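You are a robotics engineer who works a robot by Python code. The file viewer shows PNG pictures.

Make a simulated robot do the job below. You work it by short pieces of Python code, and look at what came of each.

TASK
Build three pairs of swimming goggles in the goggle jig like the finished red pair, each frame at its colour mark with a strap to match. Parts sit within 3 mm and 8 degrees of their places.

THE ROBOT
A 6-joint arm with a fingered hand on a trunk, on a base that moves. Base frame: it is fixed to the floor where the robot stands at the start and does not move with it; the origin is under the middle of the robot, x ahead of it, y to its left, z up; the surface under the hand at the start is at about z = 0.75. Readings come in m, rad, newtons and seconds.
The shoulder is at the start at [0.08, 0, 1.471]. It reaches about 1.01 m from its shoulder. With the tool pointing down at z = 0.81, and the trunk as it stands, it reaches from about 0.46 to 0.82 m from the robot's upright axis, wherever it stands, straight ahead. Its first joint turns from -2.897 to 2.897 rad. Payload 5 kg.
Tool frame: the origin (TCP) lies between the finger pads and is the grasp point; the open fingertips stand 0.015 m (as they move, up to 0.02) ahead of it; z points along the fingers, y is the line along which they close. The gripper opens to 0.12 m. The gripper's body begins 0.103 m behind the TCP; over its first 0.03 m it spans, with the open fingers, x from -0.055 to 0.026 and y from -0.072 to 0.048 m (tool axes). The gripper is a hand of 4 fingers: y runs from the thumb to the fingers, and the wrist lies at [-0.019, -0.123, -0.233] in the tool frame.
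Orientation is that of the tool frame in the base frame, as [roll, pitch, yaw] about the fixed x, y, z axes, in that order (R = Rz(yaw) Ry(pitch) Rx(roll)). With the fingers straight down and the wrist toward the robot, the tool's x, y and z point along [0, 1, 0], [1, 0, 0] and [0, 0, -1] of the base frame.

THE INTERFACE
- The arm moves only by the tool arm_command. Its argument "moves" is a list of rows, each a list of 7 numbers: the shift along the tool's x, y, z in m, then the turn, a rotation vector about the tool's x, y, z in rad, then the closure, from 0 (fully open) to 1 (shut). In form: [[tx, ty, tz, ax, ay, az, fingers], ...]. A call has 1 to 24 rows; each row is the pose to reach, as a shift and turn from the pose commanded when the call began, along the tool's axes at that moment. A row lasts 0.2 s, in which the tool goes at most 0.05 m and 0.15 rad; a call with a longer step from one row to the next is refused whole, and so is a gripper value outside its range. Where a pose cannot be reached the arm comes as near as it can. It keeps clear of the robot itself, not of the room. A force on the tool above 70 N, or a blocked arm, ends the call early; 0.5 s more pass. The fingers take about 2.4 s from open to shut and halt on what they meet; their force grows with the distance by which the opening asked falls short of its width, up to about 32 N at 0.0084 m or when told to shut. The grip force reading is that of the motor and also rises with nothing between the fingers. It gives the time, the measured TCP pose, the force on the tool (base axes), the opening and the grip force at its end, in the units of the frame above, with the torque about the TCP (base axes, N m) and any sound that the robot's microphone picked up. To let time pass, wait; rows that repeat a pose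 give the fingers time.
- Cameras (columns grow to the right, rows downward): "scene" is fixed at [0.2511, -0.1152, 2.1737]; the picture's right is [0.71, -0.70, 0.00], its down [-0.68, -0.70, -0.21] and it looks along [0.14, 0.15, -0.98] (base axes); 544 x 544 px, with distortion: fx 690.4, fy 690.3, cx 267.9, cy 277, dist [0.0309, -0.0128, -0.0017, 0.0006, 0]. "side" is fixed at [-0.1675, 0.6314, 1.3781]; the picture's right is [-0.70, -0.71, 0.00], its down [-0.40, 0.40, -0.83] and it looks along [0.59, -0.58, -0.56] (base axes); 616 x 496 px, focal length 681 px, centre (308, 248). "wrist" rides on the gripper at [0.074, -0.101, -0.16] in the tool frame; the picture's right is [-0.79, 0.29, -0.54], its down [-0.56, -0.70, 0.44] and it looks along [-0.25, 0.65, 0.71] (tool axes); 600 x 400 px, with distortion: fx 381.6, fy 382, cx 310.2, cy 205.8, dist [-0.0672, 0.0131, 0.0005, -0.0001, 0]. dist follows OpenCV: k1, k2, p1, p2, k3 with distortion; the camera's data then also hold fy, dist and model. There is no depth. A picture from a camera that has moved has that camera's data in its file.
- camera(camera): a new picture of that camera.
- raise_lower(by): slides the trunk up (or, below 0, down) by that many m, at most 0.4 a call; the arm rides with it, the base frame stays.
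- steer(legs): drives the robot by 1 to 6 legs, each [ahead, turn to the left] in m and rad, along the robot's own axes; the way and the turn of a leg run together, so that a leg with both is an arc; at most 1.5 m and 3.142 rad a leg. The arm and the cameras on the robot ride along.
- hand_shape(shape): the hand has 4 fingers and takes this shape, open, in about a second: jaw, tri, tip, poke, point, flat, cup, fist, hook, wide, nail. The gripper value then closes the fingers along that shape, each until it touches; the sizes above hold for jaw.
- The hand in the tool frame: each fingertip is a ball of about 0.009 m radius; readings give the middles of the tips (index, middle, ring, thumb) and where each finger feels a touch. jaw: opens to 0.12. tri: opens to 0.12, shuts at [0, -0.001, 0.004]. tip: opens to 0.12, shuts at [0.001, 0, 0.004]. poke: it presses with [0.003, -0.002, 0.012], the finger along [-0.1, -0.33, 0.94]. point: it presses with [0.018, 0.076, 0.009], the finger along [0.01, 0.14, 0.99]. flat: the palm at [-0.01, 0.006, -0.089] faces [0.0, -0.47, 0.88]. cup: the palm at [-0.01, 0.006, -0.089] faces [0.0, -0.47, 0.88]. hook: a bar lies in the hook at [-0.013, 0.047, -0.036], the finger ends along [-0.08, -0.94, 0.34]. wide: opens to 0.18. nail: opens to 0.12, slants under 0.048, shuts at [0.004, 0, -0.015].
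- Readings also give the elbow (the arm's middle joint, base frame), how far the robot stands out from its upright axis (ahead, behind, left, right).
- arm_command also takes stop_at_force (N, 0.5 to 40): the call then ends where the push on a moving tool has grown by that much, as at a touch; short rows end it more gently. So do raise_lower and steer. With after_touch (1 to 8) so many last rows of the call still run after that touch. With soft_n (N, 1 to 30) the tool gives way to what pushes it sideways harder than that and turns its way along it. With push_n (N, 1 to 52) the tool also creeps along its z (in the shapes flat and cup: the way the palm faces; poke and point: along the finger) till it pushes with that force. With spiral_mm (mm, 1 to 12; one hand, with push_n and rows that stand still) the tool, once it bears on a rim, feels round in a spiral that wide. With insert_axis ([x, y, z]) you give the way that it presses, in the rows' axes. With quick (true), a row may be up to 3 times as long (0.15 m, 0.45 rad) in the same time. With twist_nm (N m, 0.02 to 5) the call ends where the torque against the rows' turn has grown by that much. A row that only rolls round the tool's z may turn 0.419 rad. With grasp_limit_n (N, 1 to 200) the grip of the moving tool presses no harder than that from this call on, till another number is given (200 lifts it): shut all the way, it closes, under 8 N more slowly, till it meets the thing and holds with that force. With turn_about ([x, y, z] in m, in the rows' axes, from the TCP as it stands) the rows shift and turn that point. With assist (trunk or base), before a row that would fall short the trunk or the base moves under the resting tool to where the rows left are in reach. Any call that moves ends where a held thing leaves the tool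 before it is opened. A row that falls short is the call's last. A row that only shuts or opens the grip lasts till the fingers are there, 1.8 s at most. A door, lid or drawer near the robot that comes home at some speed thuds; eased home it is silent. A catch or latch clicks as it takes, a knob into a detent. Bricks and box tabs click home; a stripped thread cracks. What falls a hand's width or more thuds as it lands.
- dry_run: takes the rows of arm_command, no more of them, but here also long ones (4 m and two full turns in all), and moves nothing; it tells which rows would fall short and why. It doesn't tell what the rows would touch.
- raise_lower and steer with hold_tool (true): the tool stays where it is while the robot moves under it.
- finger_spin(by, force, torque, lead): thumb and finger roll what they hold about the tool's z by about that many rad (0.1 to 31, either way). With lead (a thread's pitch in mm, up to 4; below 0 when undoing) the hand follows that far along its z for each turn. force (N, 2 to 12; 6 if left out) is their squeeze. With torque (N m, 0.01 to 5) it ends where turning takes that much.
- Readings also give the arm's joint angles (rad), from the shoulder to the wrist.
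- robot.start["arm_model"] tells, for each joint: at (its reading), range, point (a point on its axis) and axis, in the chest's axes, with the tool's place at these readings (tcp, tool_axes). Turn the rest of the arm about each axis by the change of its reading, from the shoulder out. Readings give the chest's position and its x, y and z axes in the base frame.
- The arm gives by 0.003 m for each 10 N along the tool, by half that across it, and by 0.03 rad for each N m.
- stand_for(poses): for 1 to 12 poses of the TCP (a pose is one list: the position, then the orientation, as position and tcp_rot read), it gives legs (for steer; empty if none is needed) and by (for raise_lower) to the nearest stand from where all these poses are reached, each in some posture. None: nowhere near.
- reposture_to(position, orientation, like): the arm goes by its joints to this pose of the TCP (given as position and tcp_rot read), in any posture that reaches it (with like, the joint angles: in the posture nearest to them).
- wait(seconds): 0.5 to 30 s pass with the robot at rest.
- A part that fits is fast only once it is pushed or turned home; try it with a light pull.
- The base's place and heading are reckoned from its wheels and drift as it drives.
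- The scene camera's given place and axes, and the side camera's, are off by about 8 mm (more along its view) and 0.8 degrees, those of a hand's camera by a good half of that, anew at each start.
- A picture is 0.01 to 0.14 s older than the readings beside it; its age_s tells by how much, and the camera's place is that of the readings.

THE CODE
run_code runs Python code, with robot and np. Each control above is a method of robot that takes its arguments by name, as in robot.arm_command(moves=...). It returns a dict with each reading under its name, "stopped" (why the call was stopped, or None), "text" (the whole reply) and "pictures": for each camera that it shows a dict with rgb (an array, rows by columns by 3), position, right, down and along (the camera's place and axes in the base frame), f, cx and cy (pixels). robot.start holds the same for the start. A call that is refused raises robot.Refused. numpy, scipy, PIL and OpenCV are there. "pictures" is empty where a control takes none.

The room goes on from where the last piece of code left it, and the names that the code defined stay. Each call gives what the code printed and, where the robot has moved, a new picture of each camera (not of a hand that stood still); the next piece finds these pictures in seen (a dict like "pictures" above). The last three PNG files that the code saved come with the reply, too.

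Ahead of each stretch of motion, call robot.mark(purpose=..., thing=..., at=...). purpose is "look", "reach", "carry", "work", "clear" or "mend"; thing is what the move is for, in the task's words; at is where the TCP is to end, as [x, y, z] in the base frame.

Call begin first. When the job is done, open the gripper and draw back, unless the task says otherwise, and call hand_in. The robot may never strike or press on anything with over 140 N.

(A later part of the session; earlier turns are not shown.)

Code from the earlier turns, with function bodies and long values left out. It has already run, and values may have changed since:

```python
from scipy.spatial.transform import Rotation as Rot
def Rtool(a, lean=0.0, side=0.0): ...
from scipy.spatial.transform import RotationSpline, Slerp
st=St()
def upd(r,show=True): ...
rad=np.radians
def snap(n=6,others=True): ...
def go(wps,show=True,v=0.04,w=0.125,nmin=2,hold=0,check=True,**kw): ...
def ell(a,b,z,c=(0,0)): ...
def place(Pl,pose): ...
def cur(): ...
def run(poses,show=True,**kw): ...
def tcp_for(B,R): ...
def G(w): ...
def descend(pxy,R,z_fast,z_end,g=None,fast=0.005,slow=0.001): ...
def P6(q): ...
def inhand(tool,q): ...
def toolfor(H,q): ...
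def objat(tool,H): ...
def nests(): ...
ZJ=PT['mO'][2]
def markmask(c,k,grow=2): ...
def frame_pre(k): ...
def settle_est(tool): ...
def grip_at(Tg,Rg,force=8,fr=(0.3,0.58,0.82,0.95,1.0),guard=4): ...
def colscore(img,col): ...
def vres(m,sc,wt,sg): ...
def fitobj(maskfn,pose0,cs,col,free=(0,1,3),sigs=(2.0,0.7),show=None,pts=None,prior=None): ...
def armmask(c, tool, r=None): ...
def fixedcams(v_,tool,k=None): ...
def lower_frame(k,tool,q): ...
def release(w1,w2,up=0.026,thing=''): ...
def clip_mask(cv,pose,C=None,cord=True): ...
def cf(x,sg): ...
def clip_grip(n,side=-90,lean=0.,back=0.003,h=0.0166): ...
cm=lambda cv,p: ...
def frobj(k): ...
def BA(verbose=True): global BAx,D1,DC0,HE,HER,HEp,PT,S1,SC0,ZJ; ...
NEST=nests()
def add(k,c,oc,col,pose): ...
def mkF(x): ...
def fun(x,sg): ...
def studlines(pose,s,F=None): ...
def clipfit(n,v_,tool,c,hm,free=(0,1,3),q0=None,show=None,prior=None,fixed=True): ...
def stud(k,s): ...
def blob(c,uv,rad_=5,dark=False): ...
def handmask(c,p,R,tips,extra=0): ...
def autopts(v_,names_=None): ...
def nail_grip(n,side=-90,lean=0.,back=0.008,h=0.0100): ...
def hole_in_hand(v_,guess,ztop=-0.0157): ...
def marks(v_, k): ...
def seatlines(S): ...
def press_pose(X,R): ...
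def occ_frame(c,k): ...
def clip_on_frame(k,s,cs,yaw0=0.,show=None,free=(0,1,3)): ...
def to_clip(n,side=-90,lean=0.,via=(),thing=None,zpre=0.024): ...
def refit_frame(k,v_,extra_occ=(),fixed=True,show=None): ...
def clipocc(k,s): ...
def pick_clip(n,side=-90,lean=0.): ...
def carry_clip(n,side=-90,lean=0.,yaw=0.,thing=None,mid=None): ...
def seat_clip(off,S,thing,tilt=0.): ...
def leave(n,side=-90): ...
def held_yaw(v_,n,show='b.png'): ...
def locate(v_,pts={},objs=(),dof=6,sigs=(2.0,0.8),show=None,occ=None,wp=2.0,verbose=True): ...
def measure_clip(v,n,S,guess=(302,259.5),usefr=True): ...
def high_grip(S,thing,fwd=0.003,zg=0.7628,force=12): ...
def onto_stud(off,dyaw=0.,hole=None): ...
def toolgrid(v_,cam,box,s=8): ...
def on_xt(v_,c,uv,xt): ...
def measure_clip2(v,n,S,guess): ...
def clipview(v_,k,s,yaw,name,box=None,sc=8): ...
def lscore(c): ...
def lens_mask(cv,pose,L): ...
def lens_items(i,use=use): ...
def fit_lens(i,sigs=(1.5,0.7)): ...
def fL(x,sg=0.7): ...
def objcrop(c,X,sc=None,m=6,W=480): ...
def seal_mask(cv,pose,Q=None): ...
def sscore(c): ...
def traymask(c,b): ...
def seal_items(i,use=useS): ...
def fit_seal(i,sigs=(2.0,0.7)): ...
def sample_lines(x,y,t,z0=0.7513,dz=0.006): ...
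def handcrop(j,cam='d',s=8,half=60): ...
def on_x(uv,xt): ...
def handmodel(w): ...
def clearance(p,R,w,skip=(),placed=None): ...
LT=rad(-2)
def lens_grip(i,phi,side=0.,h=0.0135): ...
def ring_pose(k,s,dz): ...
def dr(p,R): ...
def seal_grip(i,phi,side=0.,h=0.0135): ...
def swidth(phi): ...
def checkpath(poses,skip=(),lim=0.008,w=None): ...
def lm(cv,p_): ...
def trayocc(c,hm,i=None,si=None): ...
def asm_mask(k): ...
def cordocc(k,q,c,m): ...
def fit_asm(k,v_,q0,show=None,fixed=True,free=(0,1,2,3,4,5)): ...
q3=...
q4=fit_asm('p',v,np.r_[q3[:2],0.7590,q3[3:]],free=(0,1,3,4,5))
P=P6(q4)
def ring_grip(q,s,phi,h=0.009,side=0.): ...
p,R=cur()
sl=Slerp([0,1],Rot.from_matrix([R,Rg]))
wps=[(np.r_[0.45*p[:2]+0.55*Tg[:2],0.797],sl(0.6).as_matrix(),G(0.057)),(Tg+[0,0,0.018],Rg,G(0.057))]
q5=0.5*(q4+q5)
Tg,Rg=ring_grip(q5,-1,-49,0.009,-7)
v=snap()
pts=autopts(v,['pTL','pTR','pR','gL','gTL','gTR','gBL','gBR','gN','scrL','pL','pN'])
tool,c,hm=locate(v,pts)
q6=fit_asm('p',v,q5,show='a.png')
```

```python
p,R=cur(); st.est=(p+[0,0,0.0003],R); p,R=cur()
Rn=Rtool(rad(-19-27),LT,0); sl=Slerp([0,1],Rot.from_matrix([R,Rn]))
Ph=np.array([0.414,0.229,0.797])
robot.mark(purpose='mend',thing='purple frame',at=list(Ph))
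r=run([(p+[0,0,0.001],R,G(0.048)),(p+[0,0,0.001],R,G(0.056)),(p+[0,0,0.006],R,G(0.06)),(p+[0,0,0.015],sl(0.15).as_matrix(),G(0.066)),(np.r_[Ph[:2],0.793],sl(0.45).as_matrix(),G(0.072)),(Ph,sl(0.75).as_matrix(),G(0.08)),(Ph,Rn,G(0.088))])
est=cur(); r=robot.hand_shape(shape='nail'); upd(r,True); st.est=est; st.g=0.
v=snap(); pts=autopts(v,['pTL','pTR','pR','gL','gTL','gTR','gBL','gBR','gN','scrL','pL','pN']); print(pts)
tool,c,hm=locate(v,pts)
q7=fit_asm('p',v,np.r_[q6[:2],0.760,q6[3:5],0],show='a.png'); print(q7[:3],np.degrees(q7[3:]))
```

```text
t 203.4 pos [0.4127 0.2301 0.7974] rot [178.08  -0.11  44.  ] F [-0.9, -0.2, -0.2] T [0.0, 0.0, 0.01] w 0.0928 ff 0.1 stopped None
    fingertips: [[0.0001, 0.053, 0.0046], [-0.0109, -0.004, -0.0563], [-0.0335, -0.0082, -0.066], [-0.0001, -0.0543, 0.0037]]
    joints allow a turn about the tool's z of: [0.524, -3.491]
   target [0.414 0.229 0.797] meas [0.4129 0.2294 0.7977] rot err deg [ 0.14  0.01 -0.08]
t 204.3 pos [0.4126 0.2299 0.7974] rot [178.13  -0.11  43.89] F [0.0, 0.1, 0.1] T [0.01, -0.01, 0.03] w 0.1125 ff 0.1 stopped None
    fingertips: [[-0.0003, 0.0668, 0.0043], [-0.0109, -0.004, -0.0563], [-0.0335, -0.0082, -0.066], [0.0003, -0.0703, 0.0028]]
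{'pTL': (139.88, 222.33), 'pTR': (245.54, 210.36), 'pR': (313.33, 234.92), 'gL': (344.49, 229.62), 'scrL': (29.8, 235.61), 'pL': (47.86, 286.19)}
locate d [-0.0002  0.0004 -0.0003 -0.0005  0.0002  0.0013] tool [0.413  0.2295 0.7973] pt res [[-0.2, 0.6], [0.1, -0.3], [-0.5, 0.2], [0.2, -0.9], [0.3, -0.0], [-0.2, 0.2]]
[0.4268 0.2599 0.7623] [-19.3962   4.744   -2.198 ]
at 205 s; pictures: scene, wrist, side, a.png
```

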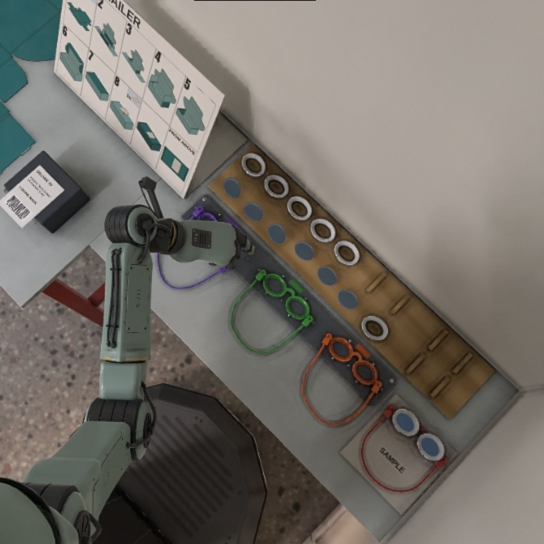

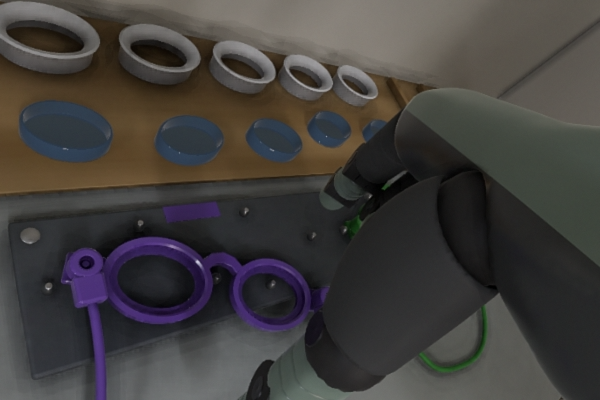

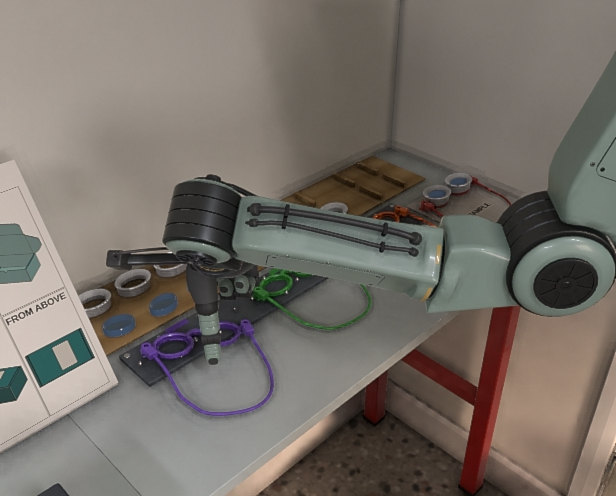

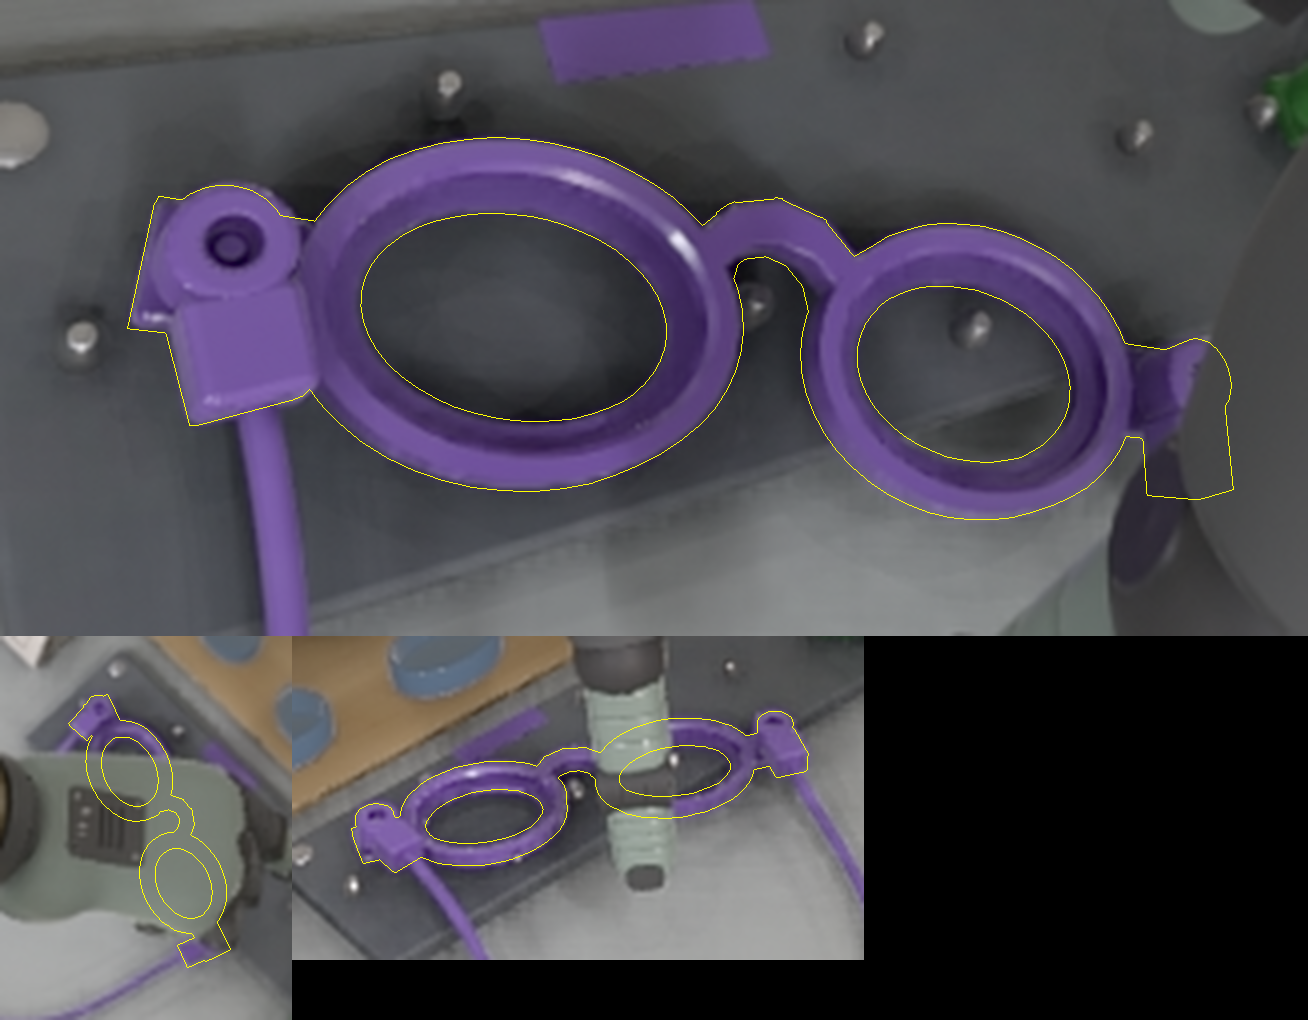

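```python
settle_est(tool)
q7c=fit_asm('p',v,np.r_[q7[:2],0.7606,q7[3:]],free=(0,1,3,4,5)); P=P6(q7c); print(q7c[:3],np.degrees(q7c[3:]))
for n_ in ('pN','pBL','pBR','pL'): print(n_,P[1].T@(PT[n_]-P[0]))
Cr=place(np.array([[0,-.033,0.003]]),P)[0]; print(Cr)
Rg=Rtool(q7c[3]+rad(-26),LT,0); NTw=np.array([0.003,-0.0005,-0.0155]); Tg=np.r_[Cr[:2],ZJ+0.0100]-Rg@NTw; print(Tg)
p,R=cur(); sl=Slerp([0,1],Rot.from_matrix([R,Rg]))
robot.mark(purpose='mend',thing='purple frame',at=list(Tg))
zs=[0.796,0.794,0.791,0.787,0.782,0.776,0.771,0.768]; ws=[0.108,0.098,0.088,0.078,0.068,0.058,0.048,0.048]
poses=[(np.r_[p[:2]+(Tg[:2]-p[:2])*min(1,(i+1)/6),z],sl(min(1,(i+1)/6)).as_matrix(),G(w_)) for i,(z,w_) in enumerate(zip(zs,ws))]
r=run(poses)
v=snap(); pts=autopts(v,['pTL','pTR','pR','gL','gTL','gTR','gBL','gBR','gN','scrL','pL','pN']); print(pts)
tool,c,hm=locate(v,pts)
q8=fit_asm('p',v,q7c,free=(0,1,3,4,5),show='a.png'); print(q8[:3],np.degrees(q8[3:]))
Cr=place(np.array([[0,-.033,0.003]]),P6(q8))[0]; print('ring in tool',tool[1].T@(Cr-tool[0]))
```

```text
[0.4272 0.2593 0.7606] [-19.7226   3.9268  -2.4692]
pN [0.0064 0.0009 0.0001]
pBL [-0.0155  0.0281 -0.0007]
pBR [ 0.0067 -0.0341  0.0025]
pL [-0.0077  0.0794 -0.0046]
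[0.416  0.2281 0.7613]
[0.4146 0.2253 0.7508]
t 207.0 pos [0.4151 0.2247 0.7687] rot [178.08  -0.11  44.46] F [-0.4, 0.2, 0.1] T [0.02, 0.03, 0.01] w 0.0519 ff 9.9 stopped None
    fingertips: [[0.002, 0.0325, -0.0113], [-0.0109, -0.004, -0.0563], [-0.0335, -0.0082, -0.066], [0.0014, -0.0329, -0.0163]]
    joints allow a turn about the tool's z of: [0.873, -4.189]
   target [0.4146 0.2253 0.768 ] meas [0.414  0.2256 0.7683] rot err deg [0.23 0.02 0.2 ]
{'pTL': (147.68, 198.27), 'pTR': (263.78, 190.32), 'scrL': (21.61, 208.34), 'pL': (40.77, 266.26)}
locate d [ 0.0008 -0.0005 -0.0003 -0.0002  0.0002 -0.0001] tool [0.4145 0.2254 0.7679] pt res [[-0.4, 0.5], [-0.3, -0.5], [0.4, 0.0], [0.1, -0.3]]
[0.4271 0.2592 0.7606] [-20.0619   3.8106  -3.6202]
ring in tool [ 0.0027 -0.0014  0.0064]
at 207 s; pictures: scene, wrist, side, a.png
```

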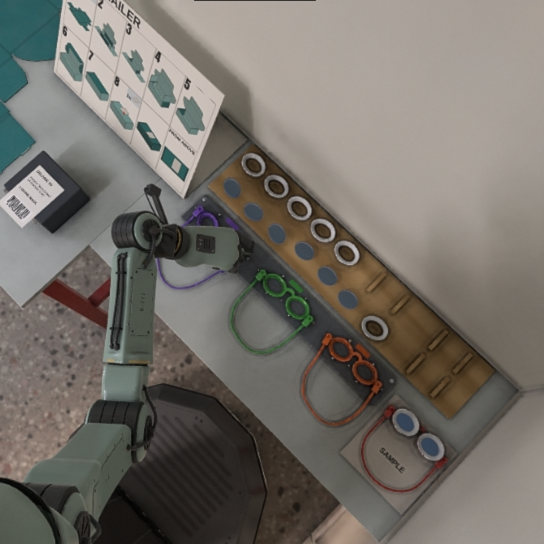

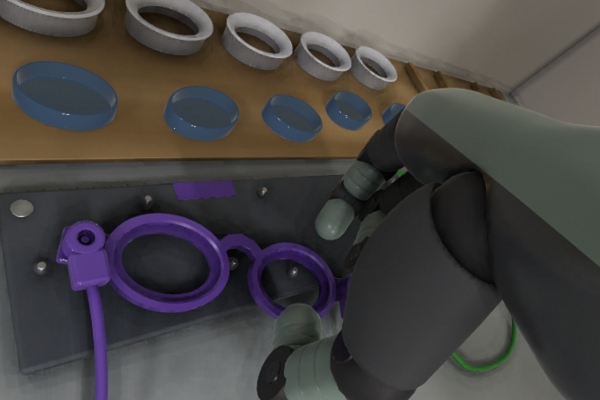

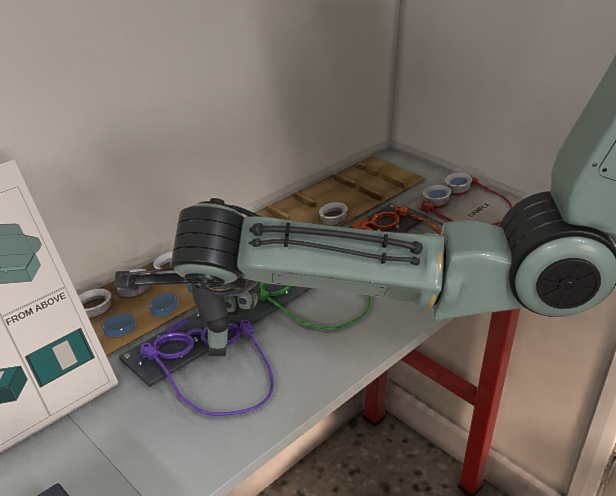

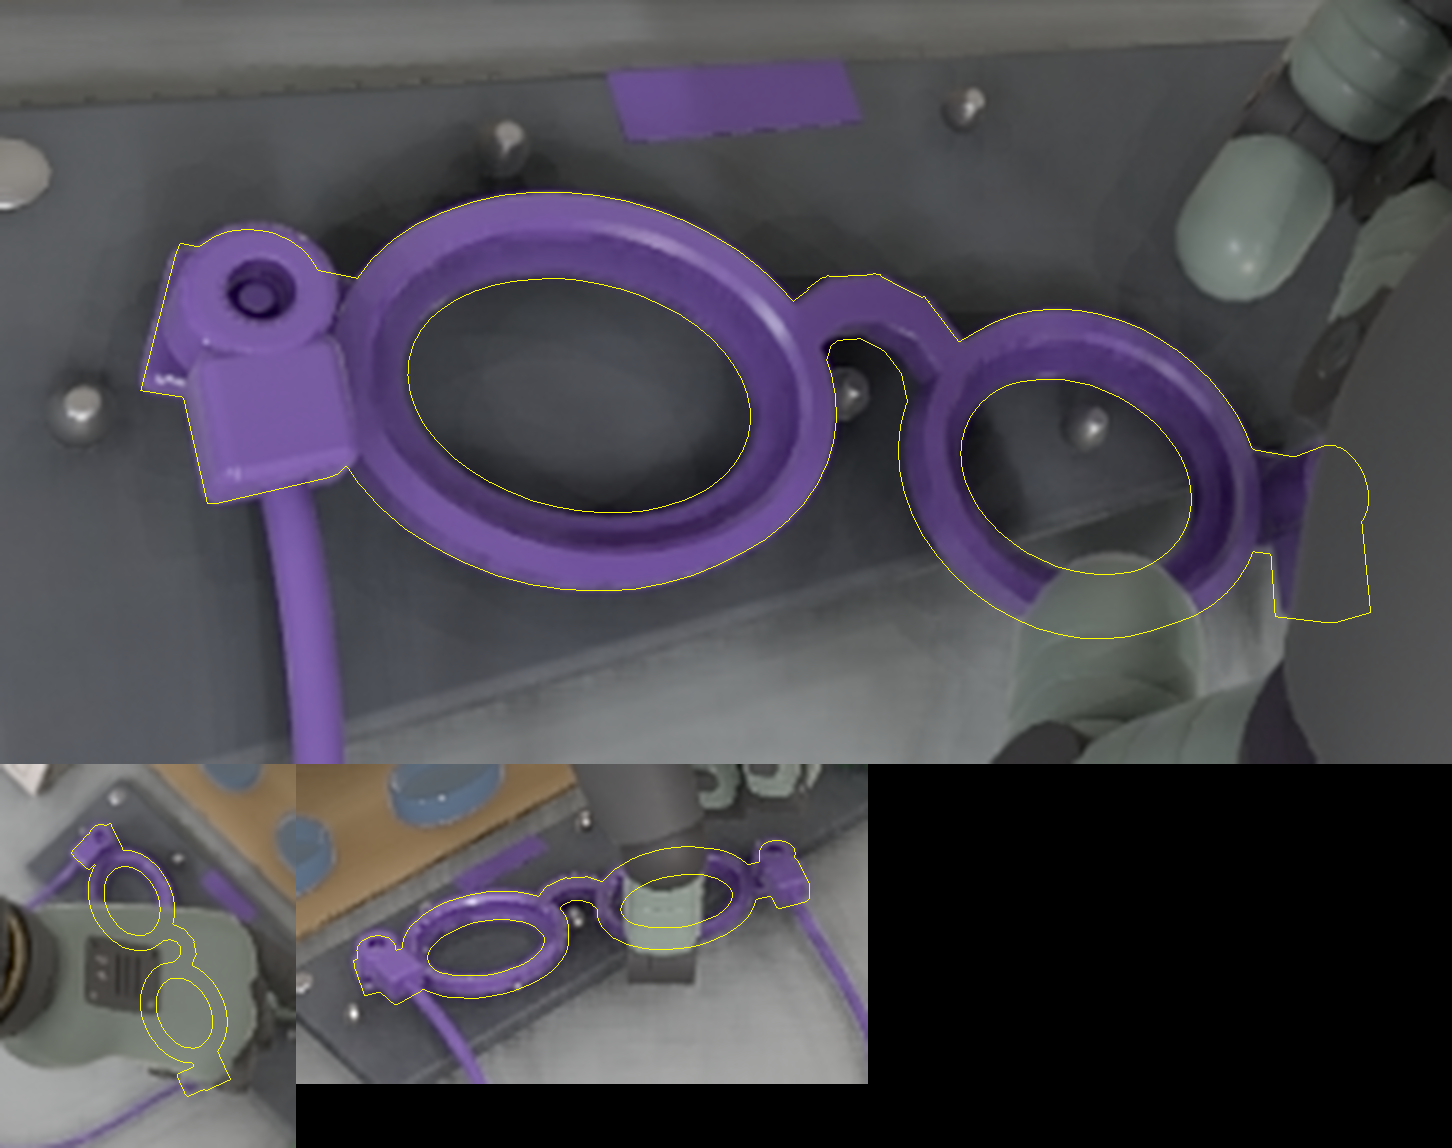

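```python
settle_est(tool); Tg=np.r_[Cr[:2],ZJ+0.0100]-Rg@NTw
r=run(descend(Tg,Rg,0.7555,0.7475,g=G(0.0485),fast=0.0045),stop_at_force=2.0)
print(st.m[0][2])
v=snap(); v['p'],v['R']=st.m; pts=autopts(v,['pTL','pTR','pR','gL','gTL','gTR','gBL','gBR','gN','scrL','pL','pN']); print(pts)
tool,c,hm=locate(v,pts)
q9=fit_asm('p',v,q8,free=(0,1,3,4,5),show='a.png'); print(q9[:3],np.degrees(q9[3:]))
Cr=place(np.array([[0,-.033,0.006]]),P6(q9))[0]; print('ring top in tool',tool[1].T@(Cr-tool[0]))
```

```text
t 209.1 pos [0.4152 0.2251 0.7514] rot [178.08  -0.11  44.46] F [0.1, -0.2, 0.2] T [0.01, -0.05, 0.0] w 0.0484 ff 0.1 stopped stopped in row 8: the force on the tool changed by as much as was asked; the commanded pose now lies on the row's line, as far along as the tool got
    fingertips: [[0.0016, 0.0329, -0.0152], [-0.0109, -0.004, -0.0563], [-0.0332, -0.0079, -0.0651], [0.0017, -0.0345, -0.0157]]
    touch: [[0.0067, 0.0296, -0.0045], -, -, -]
    joints allow a turn about the tool's z of: [1.571, -4.189]
    stopped in row 8: the force on the tool changed by as much as was asked; the commanded pose now lies on the row's line, as far along as the tool got
   target [0.4142 0.2253 0.7475] meas [0.4144 0.2253 0.7518] rot err deg [ 0.2  -0.05  0.18]
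0.7517753294362277
{'pTL': (156.08, 181.34), 'pTR': (276.47, 176.61), 'scrL': (21.63, 189.26), 'pL': (42.34, 250.17)}
locate d [ 0.0005 -0.0002  0.0002 -0.0003 -0.0001  0.    ] tool [0.4146 0.2252 0.7521] pt res [[-0.3, 0.5], [0.1, -0.8], [0.3, -0.2], [-0.1, 0.1]]
[0.4272 0.2593 0.7606] [-20.031    4.0132  -3.9833]
ring top in tool [ 0.0027 -0.001  -0.0122]
at 209 s; pictures: scene, wrist, side, a.png
```

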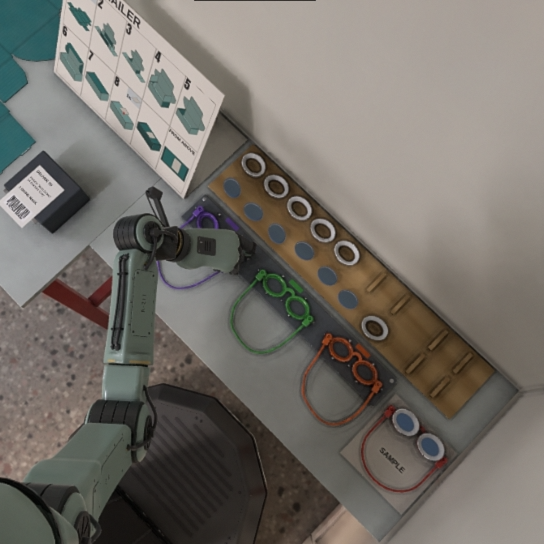

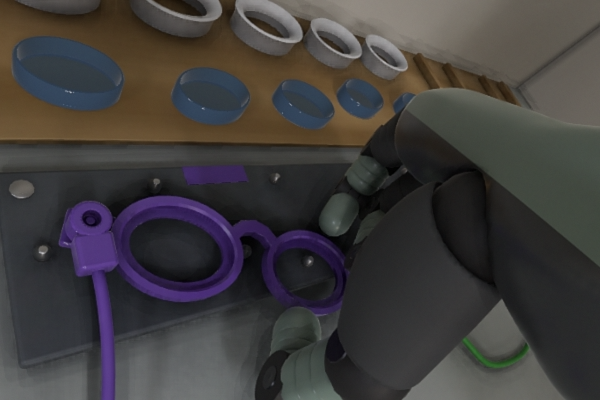

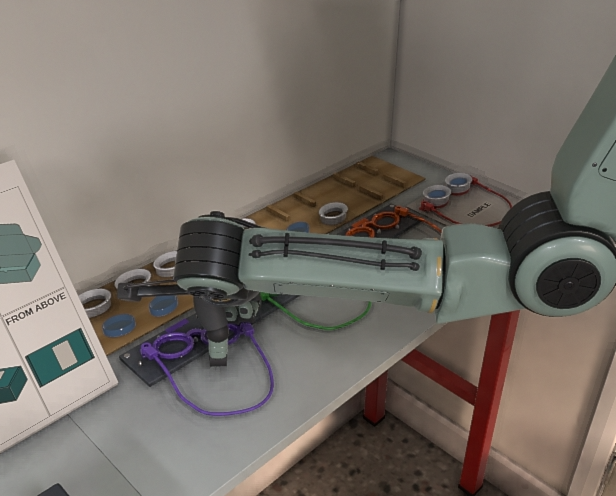

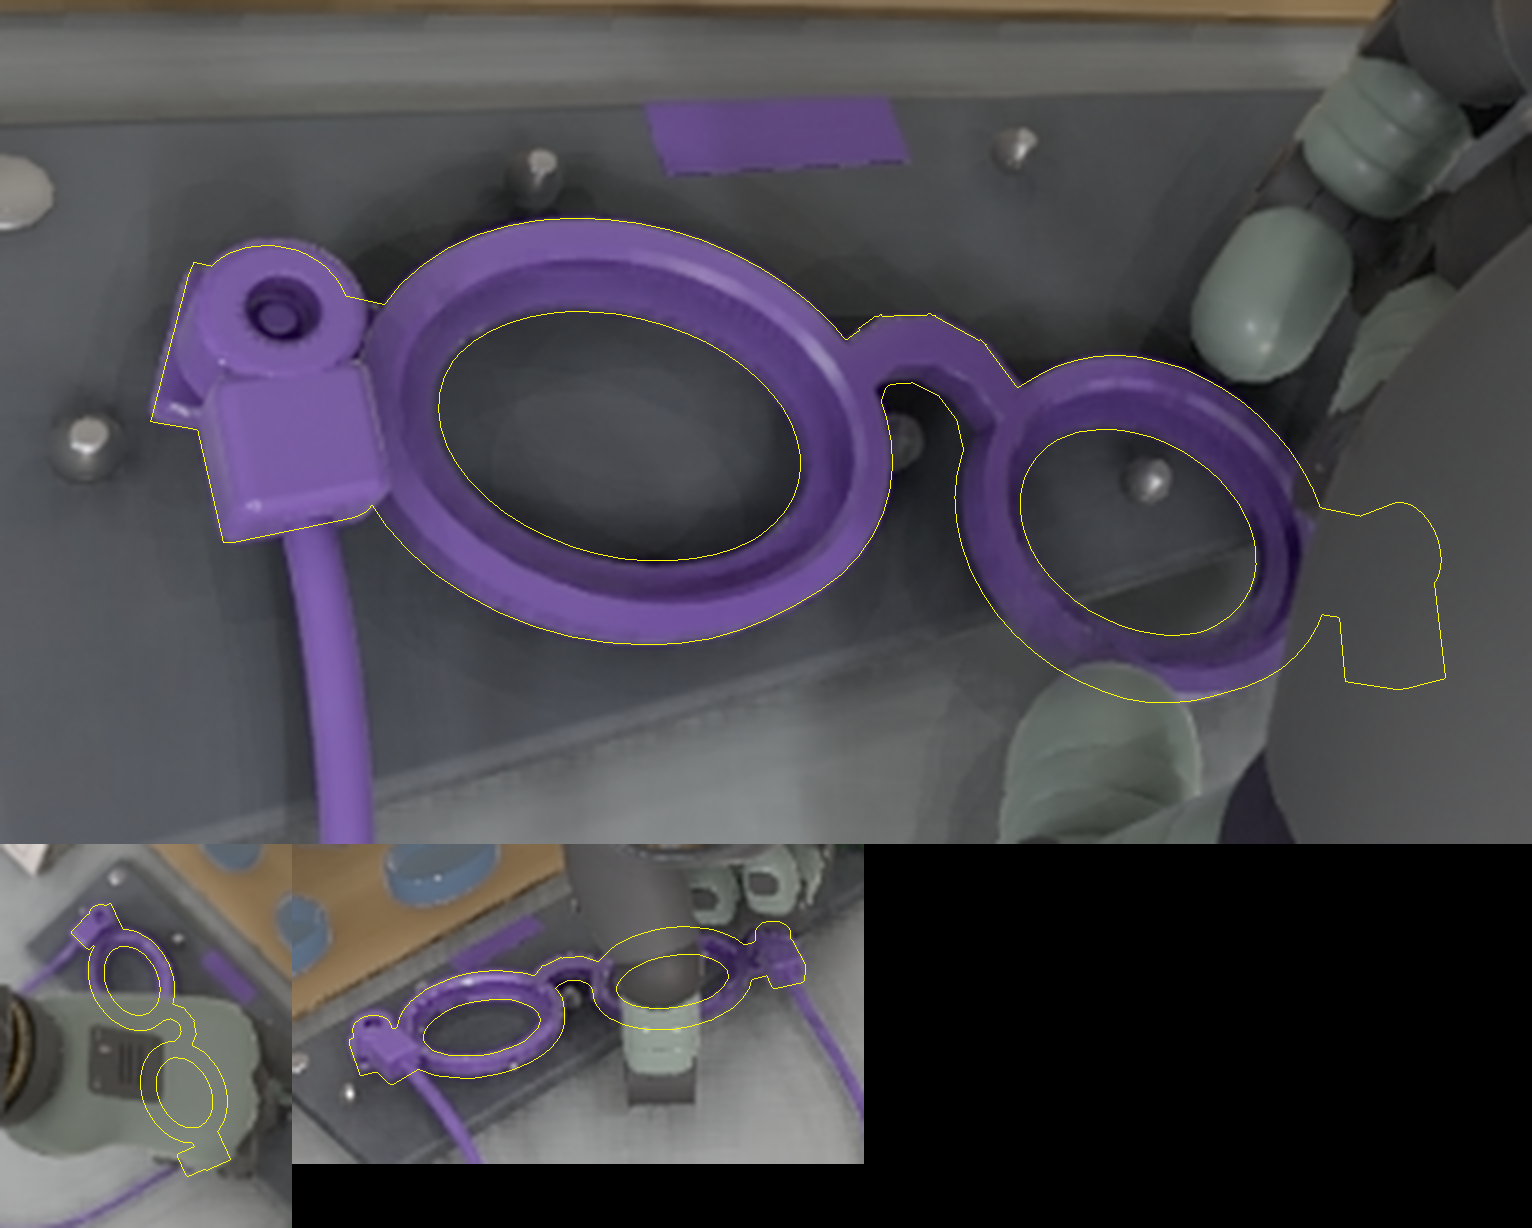

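```python
st.est=(np.r_[tool[0][:2],tool[0][2]-0.0005],Rg); p,R=cur()
r=run([(p,R,1.0)]*2,grasp_limit_n=7,push_n=2.5)
v=snap(); v['p'],v['R']=st.m; pts=autopts(v,['pTL','pTR','pR','gL','gTL','gTR','gBL','gBR','gN','scrL','pL','pN']); print(pts)
tool,c,hm=locate(v,pts)
q10=fit_asm('p',v,q9,show='a.png'); print(q10[:3],np.degrees(q10[3:]))
Cr=place(np.array([[0,-.033,0.006]]),P6(q10))[0]; print('ring top in tool',tool[1].T@(Cr-tool[0]))
```

```text
t 210.8 pos [0.4149 0.2252 0.7511] rot [178.08  -0.17  44.46] F [-1.8, -0.2, 2.6] T [0.03, -0.01, 0.02] w 0.037 ff 7.1 stopped None
    mean force: [-0.76, -0.31, 2.62]
    fingertips: [[0.0031, 0.0277, -0.0149], [-0.0111, -0.0047, -0.0677], [-0.0327, -0.0067, -0.0764], [0.0029, -0.0291, -0.0167]]
    touch: [[0.0019, 0.0211, -0.014], -, -, [0.0047, -0.0223, -0.0137]]
    joints allow a turn about the tool's z of: [1.571, -4.189]
   target [0.4146 0.2252 0.7516] meas [0.4142 0.2255 0.7516] rot err deg [ 0.25 -0.09  0.21]
{'pTL': (156.22, 180.61), 'pTR': (276.78, 175.77), 'scrL': (21.99, 188.25), 'pL': (42.62, 248.77)}
locate d [ 0.0003 -0.0003  0.0001 -0.0002 -0.0001  0.0001] tool [0.4143 0.2253 0.7519] pt res [[-0.2, 0.3], [0.0, -0.6], [0.4, -0.2], [-0.1, 0.2]]
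[0.4281 0.2596 0.7629] [-20.1749   5.4538  -5.1598]
ring top in tool [ 0.0037 -0.0002 -0.0138]
at 211 s; pictures: scene, wrist, side, a.png
```

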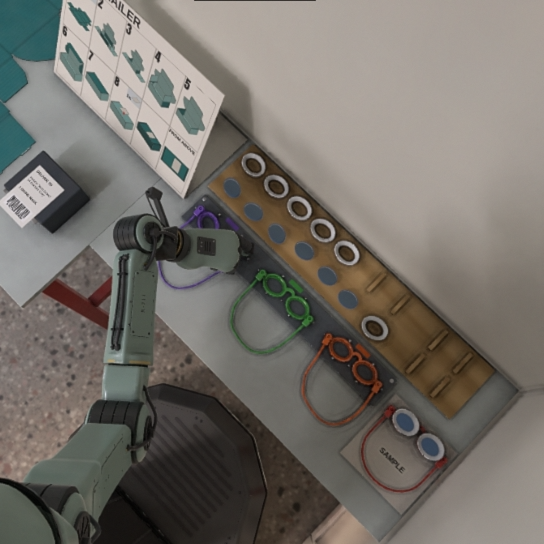

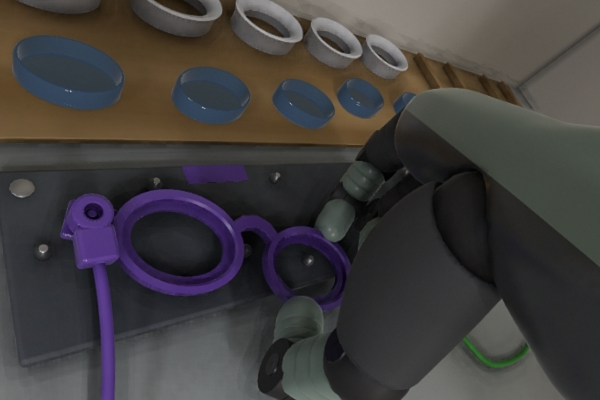

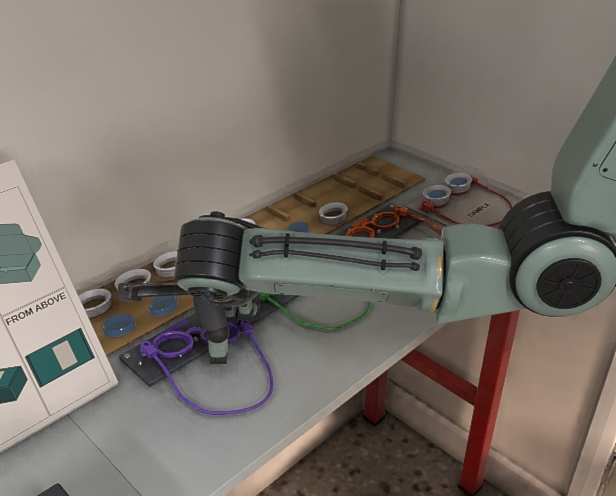

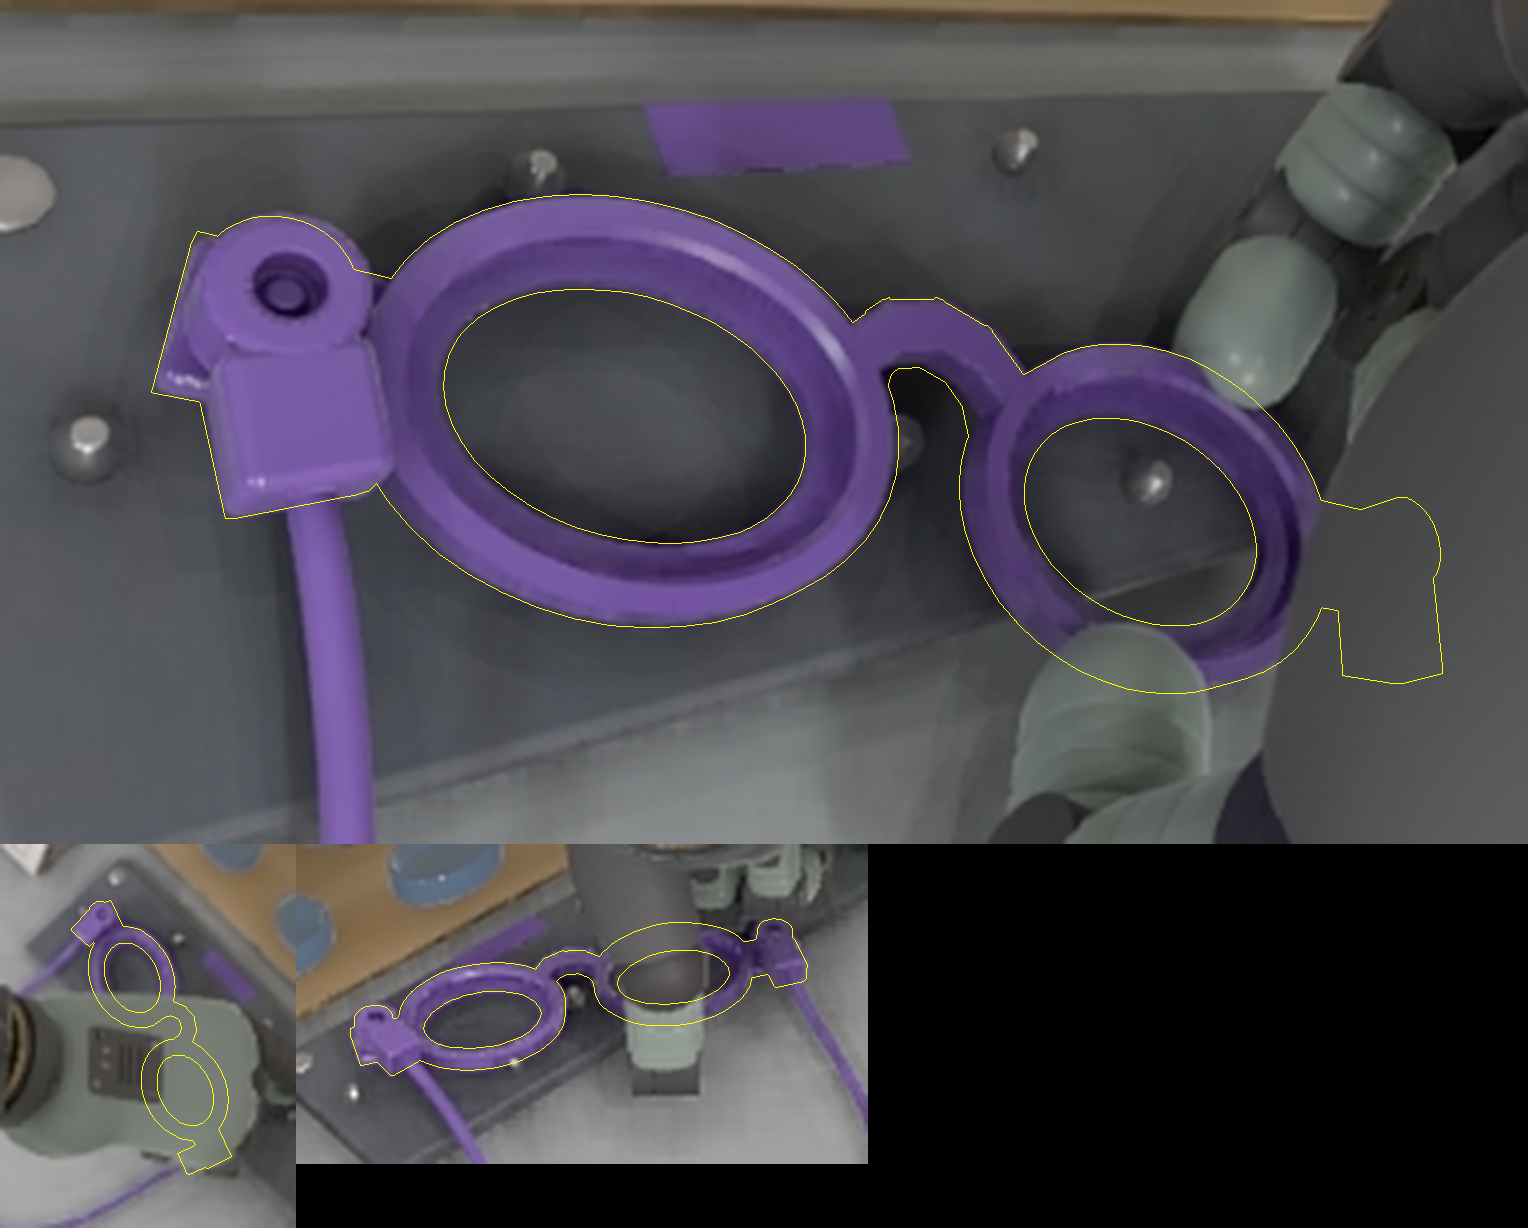

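```python
st.est=(np.r_[tool[0][:2],tool[0][2]-0.0012],Rg); p,R=cur()
H=inhand(tool,q10)
qn=np.r_[NEST['p'][:2],0.7665,0,0,0]; Tp,Rp=toolfor(H,qn); print(Tp,np.degrees(Rot.from_matrix(Rp).as_euler('xyz')))
Rp=Rp@tool[1].T@R
sl=Slerp([0,1],Rot.from_matrix([R,Rp]))
robot.mark(purpose='mend',thing='purple frame',at=list(Tp-[0,0,0.006]))
r=go([(p+[0,0,0.009],sl(0.03).as_matrix(),1),(np.r_[p[:2]*.6+Tp[:2]*.4,Tp[2]+0.003],sl(0.45).as_matrix(),1),(Tp,Rp,1)],v=0.012,w=0.08)
v=snap(); pts=autopts(v,['pTL','pTR','pR','gL','gTL','gTR','gBL','gBR','gN','scrL','pL']); print(pts)
tool,c,hm=locate(v,pts)
q11=fit_asm('p',v,objat(tool,H),show='a.png'); print(q11[:3]-np.r_[NEST['p'][:2],ZJ],np.degrees(q11[3:])); print('expected',objat(tool,H)[:3]-np.r_[NEST['p'][:2],ZJ],np.degrees(objat(tool,H)[3:]))
```

```text
[0.4446 0.2201 0.7592] [-179.5667    6.8773   64.569 ]
t 212.5 pos [0.445  0.2218 0.76  ] rot [-179.68    7.28   64.17] F [-0.1, -1.4, 0.4] T [0.02, -0.02, -0.01] w 0.0343 ff 6.9 stopped None
    fingertips: [[0.0028, 0.026, -0.0153], [-0.0107, -0.0029, -0.0694], [-0.0329, -0.0054, -0.0783], [0.0025, -0.0277, -0.0157]]
    touch: [[0.0019, 0.0205, -0.0141], -, -, [0.0047, -0.0204, -0.0069]]
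    joints allow a turn about the tool's z of: [1.396, -2.967]
   target [0.4446 0.2201 0.7592] meas [0.4449 0.2206 0.7599] rot err deg [-0.12  0.05 -0.22]
{'gBR': (488.05, 336.95), 'scrL': (54.89, 160.78), 'pL': (48.08, 224.18)}
locate d [-0.0002 -0.0002 -0.0001  0.0006 -0.0001 -0.0019] tool [0.4447 0.2198 0.7596] pt res [[-0.2, 0.7], [0.5, 0.1], [-0.3, -0.3]]
[0.0061 0.0017 0.0058] [-7.978  -2.4734 -7.0855]
expected [ 0.0004 -0.0002  0.0105] [-0.5036 -0.3641  0.02  ]
at 212 s; pictures: scene, wrist, side, a.png
```

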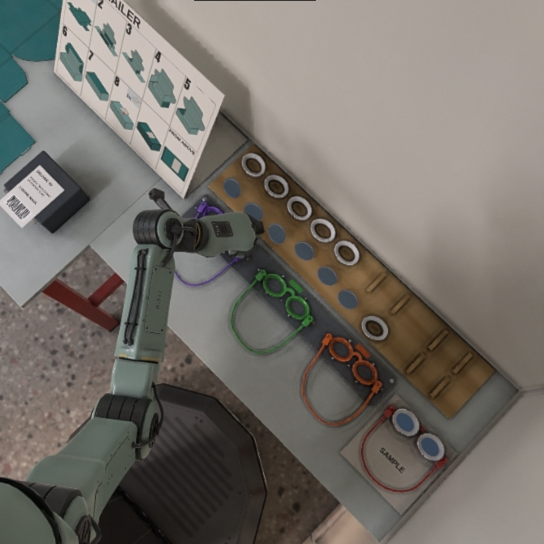

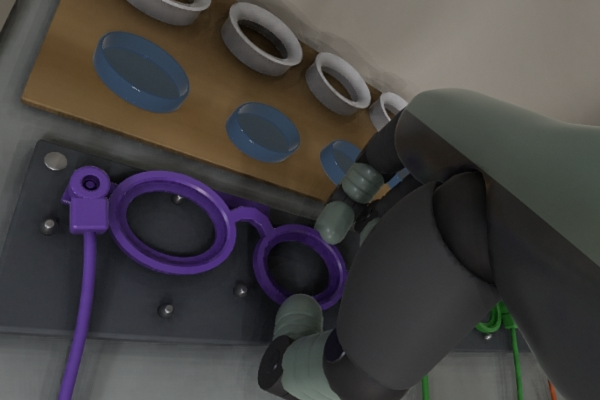

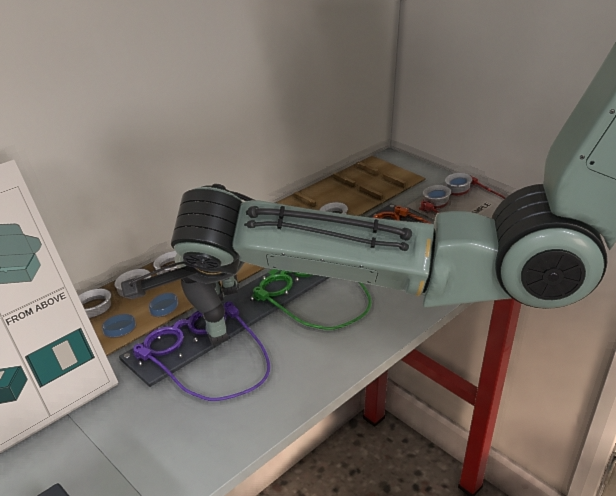

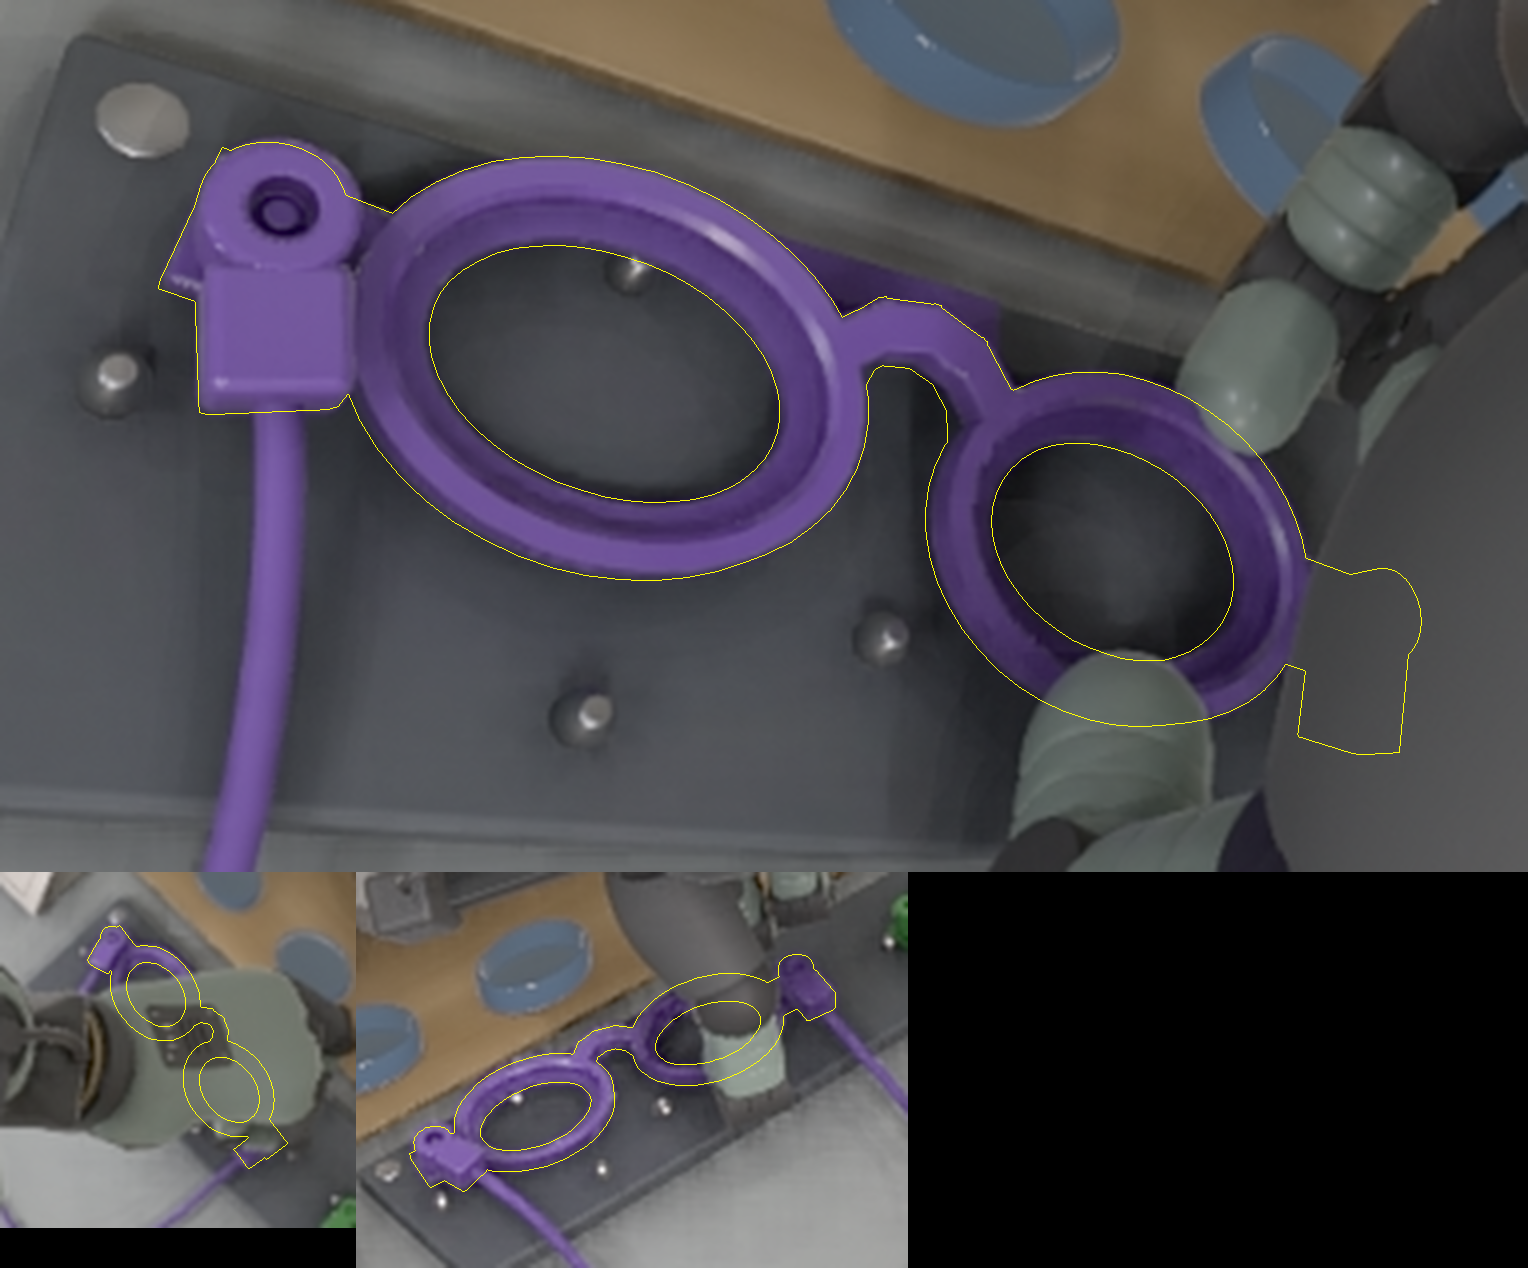

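```python
settle_est(tool); p,R=cur()
Cr=place(np.array([[0,-.033,0.003]]),P6(q11))[0]; Cn=np.r_[NEST['p'][0],NEST['p'][1]-0.033,Cr[2]]; print(Cr-Cn)
poses=[]
for ft,fr in((0.4,0.1),(0.9,0.35),(1,0.65),(1,0.9),(1,1)):
    Rz=Rot.from_rotvec([0,0,-q11[3]*fr]).as_matrix(); poses.append((Cr+(Cn-Cr)*ft+Rz@(p-Cr),Rz@R,1.0))
r=run(poses,stop_at_force=3)
v=snap(); pts=autopts(v,['pTL','pTR','pR','gL','gTL','gTR','gBL','gBR','gN','scrL','pL','pBL','pN']); print(pts)
tool,c,hm=locate(v,pts)
q12=fit_asm('p',v,np.r_[NEST['p'][:2],0.760,0,q11[4],q11[5]],show='a.png'); print(q12[:3]-np.r_[NEST['p'][:2],ZJ],np.degrees(q12[3:]))
```

```text
[0.0011 0.0023 0.    ]
t 213.8 pos [0.4454 0.2182 0.7598] rot [-179.68    7.45   72.25] F [0.6, 0.0, -1.1] T [0.0, -0.01, 0.0] w 0.0343 ff 6.6 stopped None
    fingertips: [[0.0028, 0.026, -0.0153], [-0.0107, -0.0029, -0.0694], [-0.0329, -0.0054, -0.0783], [0.0025, -0.0277, -0.0157]]
    touch: [[0.0029, 0.0203, -0.0141], -, -, [0.0048, -0.0207, -0.0065]]
    joints allow a turn about the tool's z of: [1.571, -2.967]
   target [0.4447 0.2172 0.7596] meas [0.4452 0.2175 0.7601] rot err deg [-0.24  0.1  -0.01]
{'gBR': (489.26, 372.82), 'scrL': (73.23, 127.44), 'pL': (55.12, 181.53), 'pBL': (157.38, 280.92), 'pN': (233.97, 277.89)}
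locate d [-0.      0.     -0.0002 -0.0005  0.     -0.0003] tool [0.445  0.2172 0.76  ] pt res [[0.1, 0.1], [-0.1, 0.3], [0.5, -0.1], [-0.8, 0.2], [0.2, -0.5]]
[ 0.0006 -0.      0.0065] [ 0.2727 -2.2052 -6.3499]
at 214 s; pictures: scene, wrist, side, a.png
```

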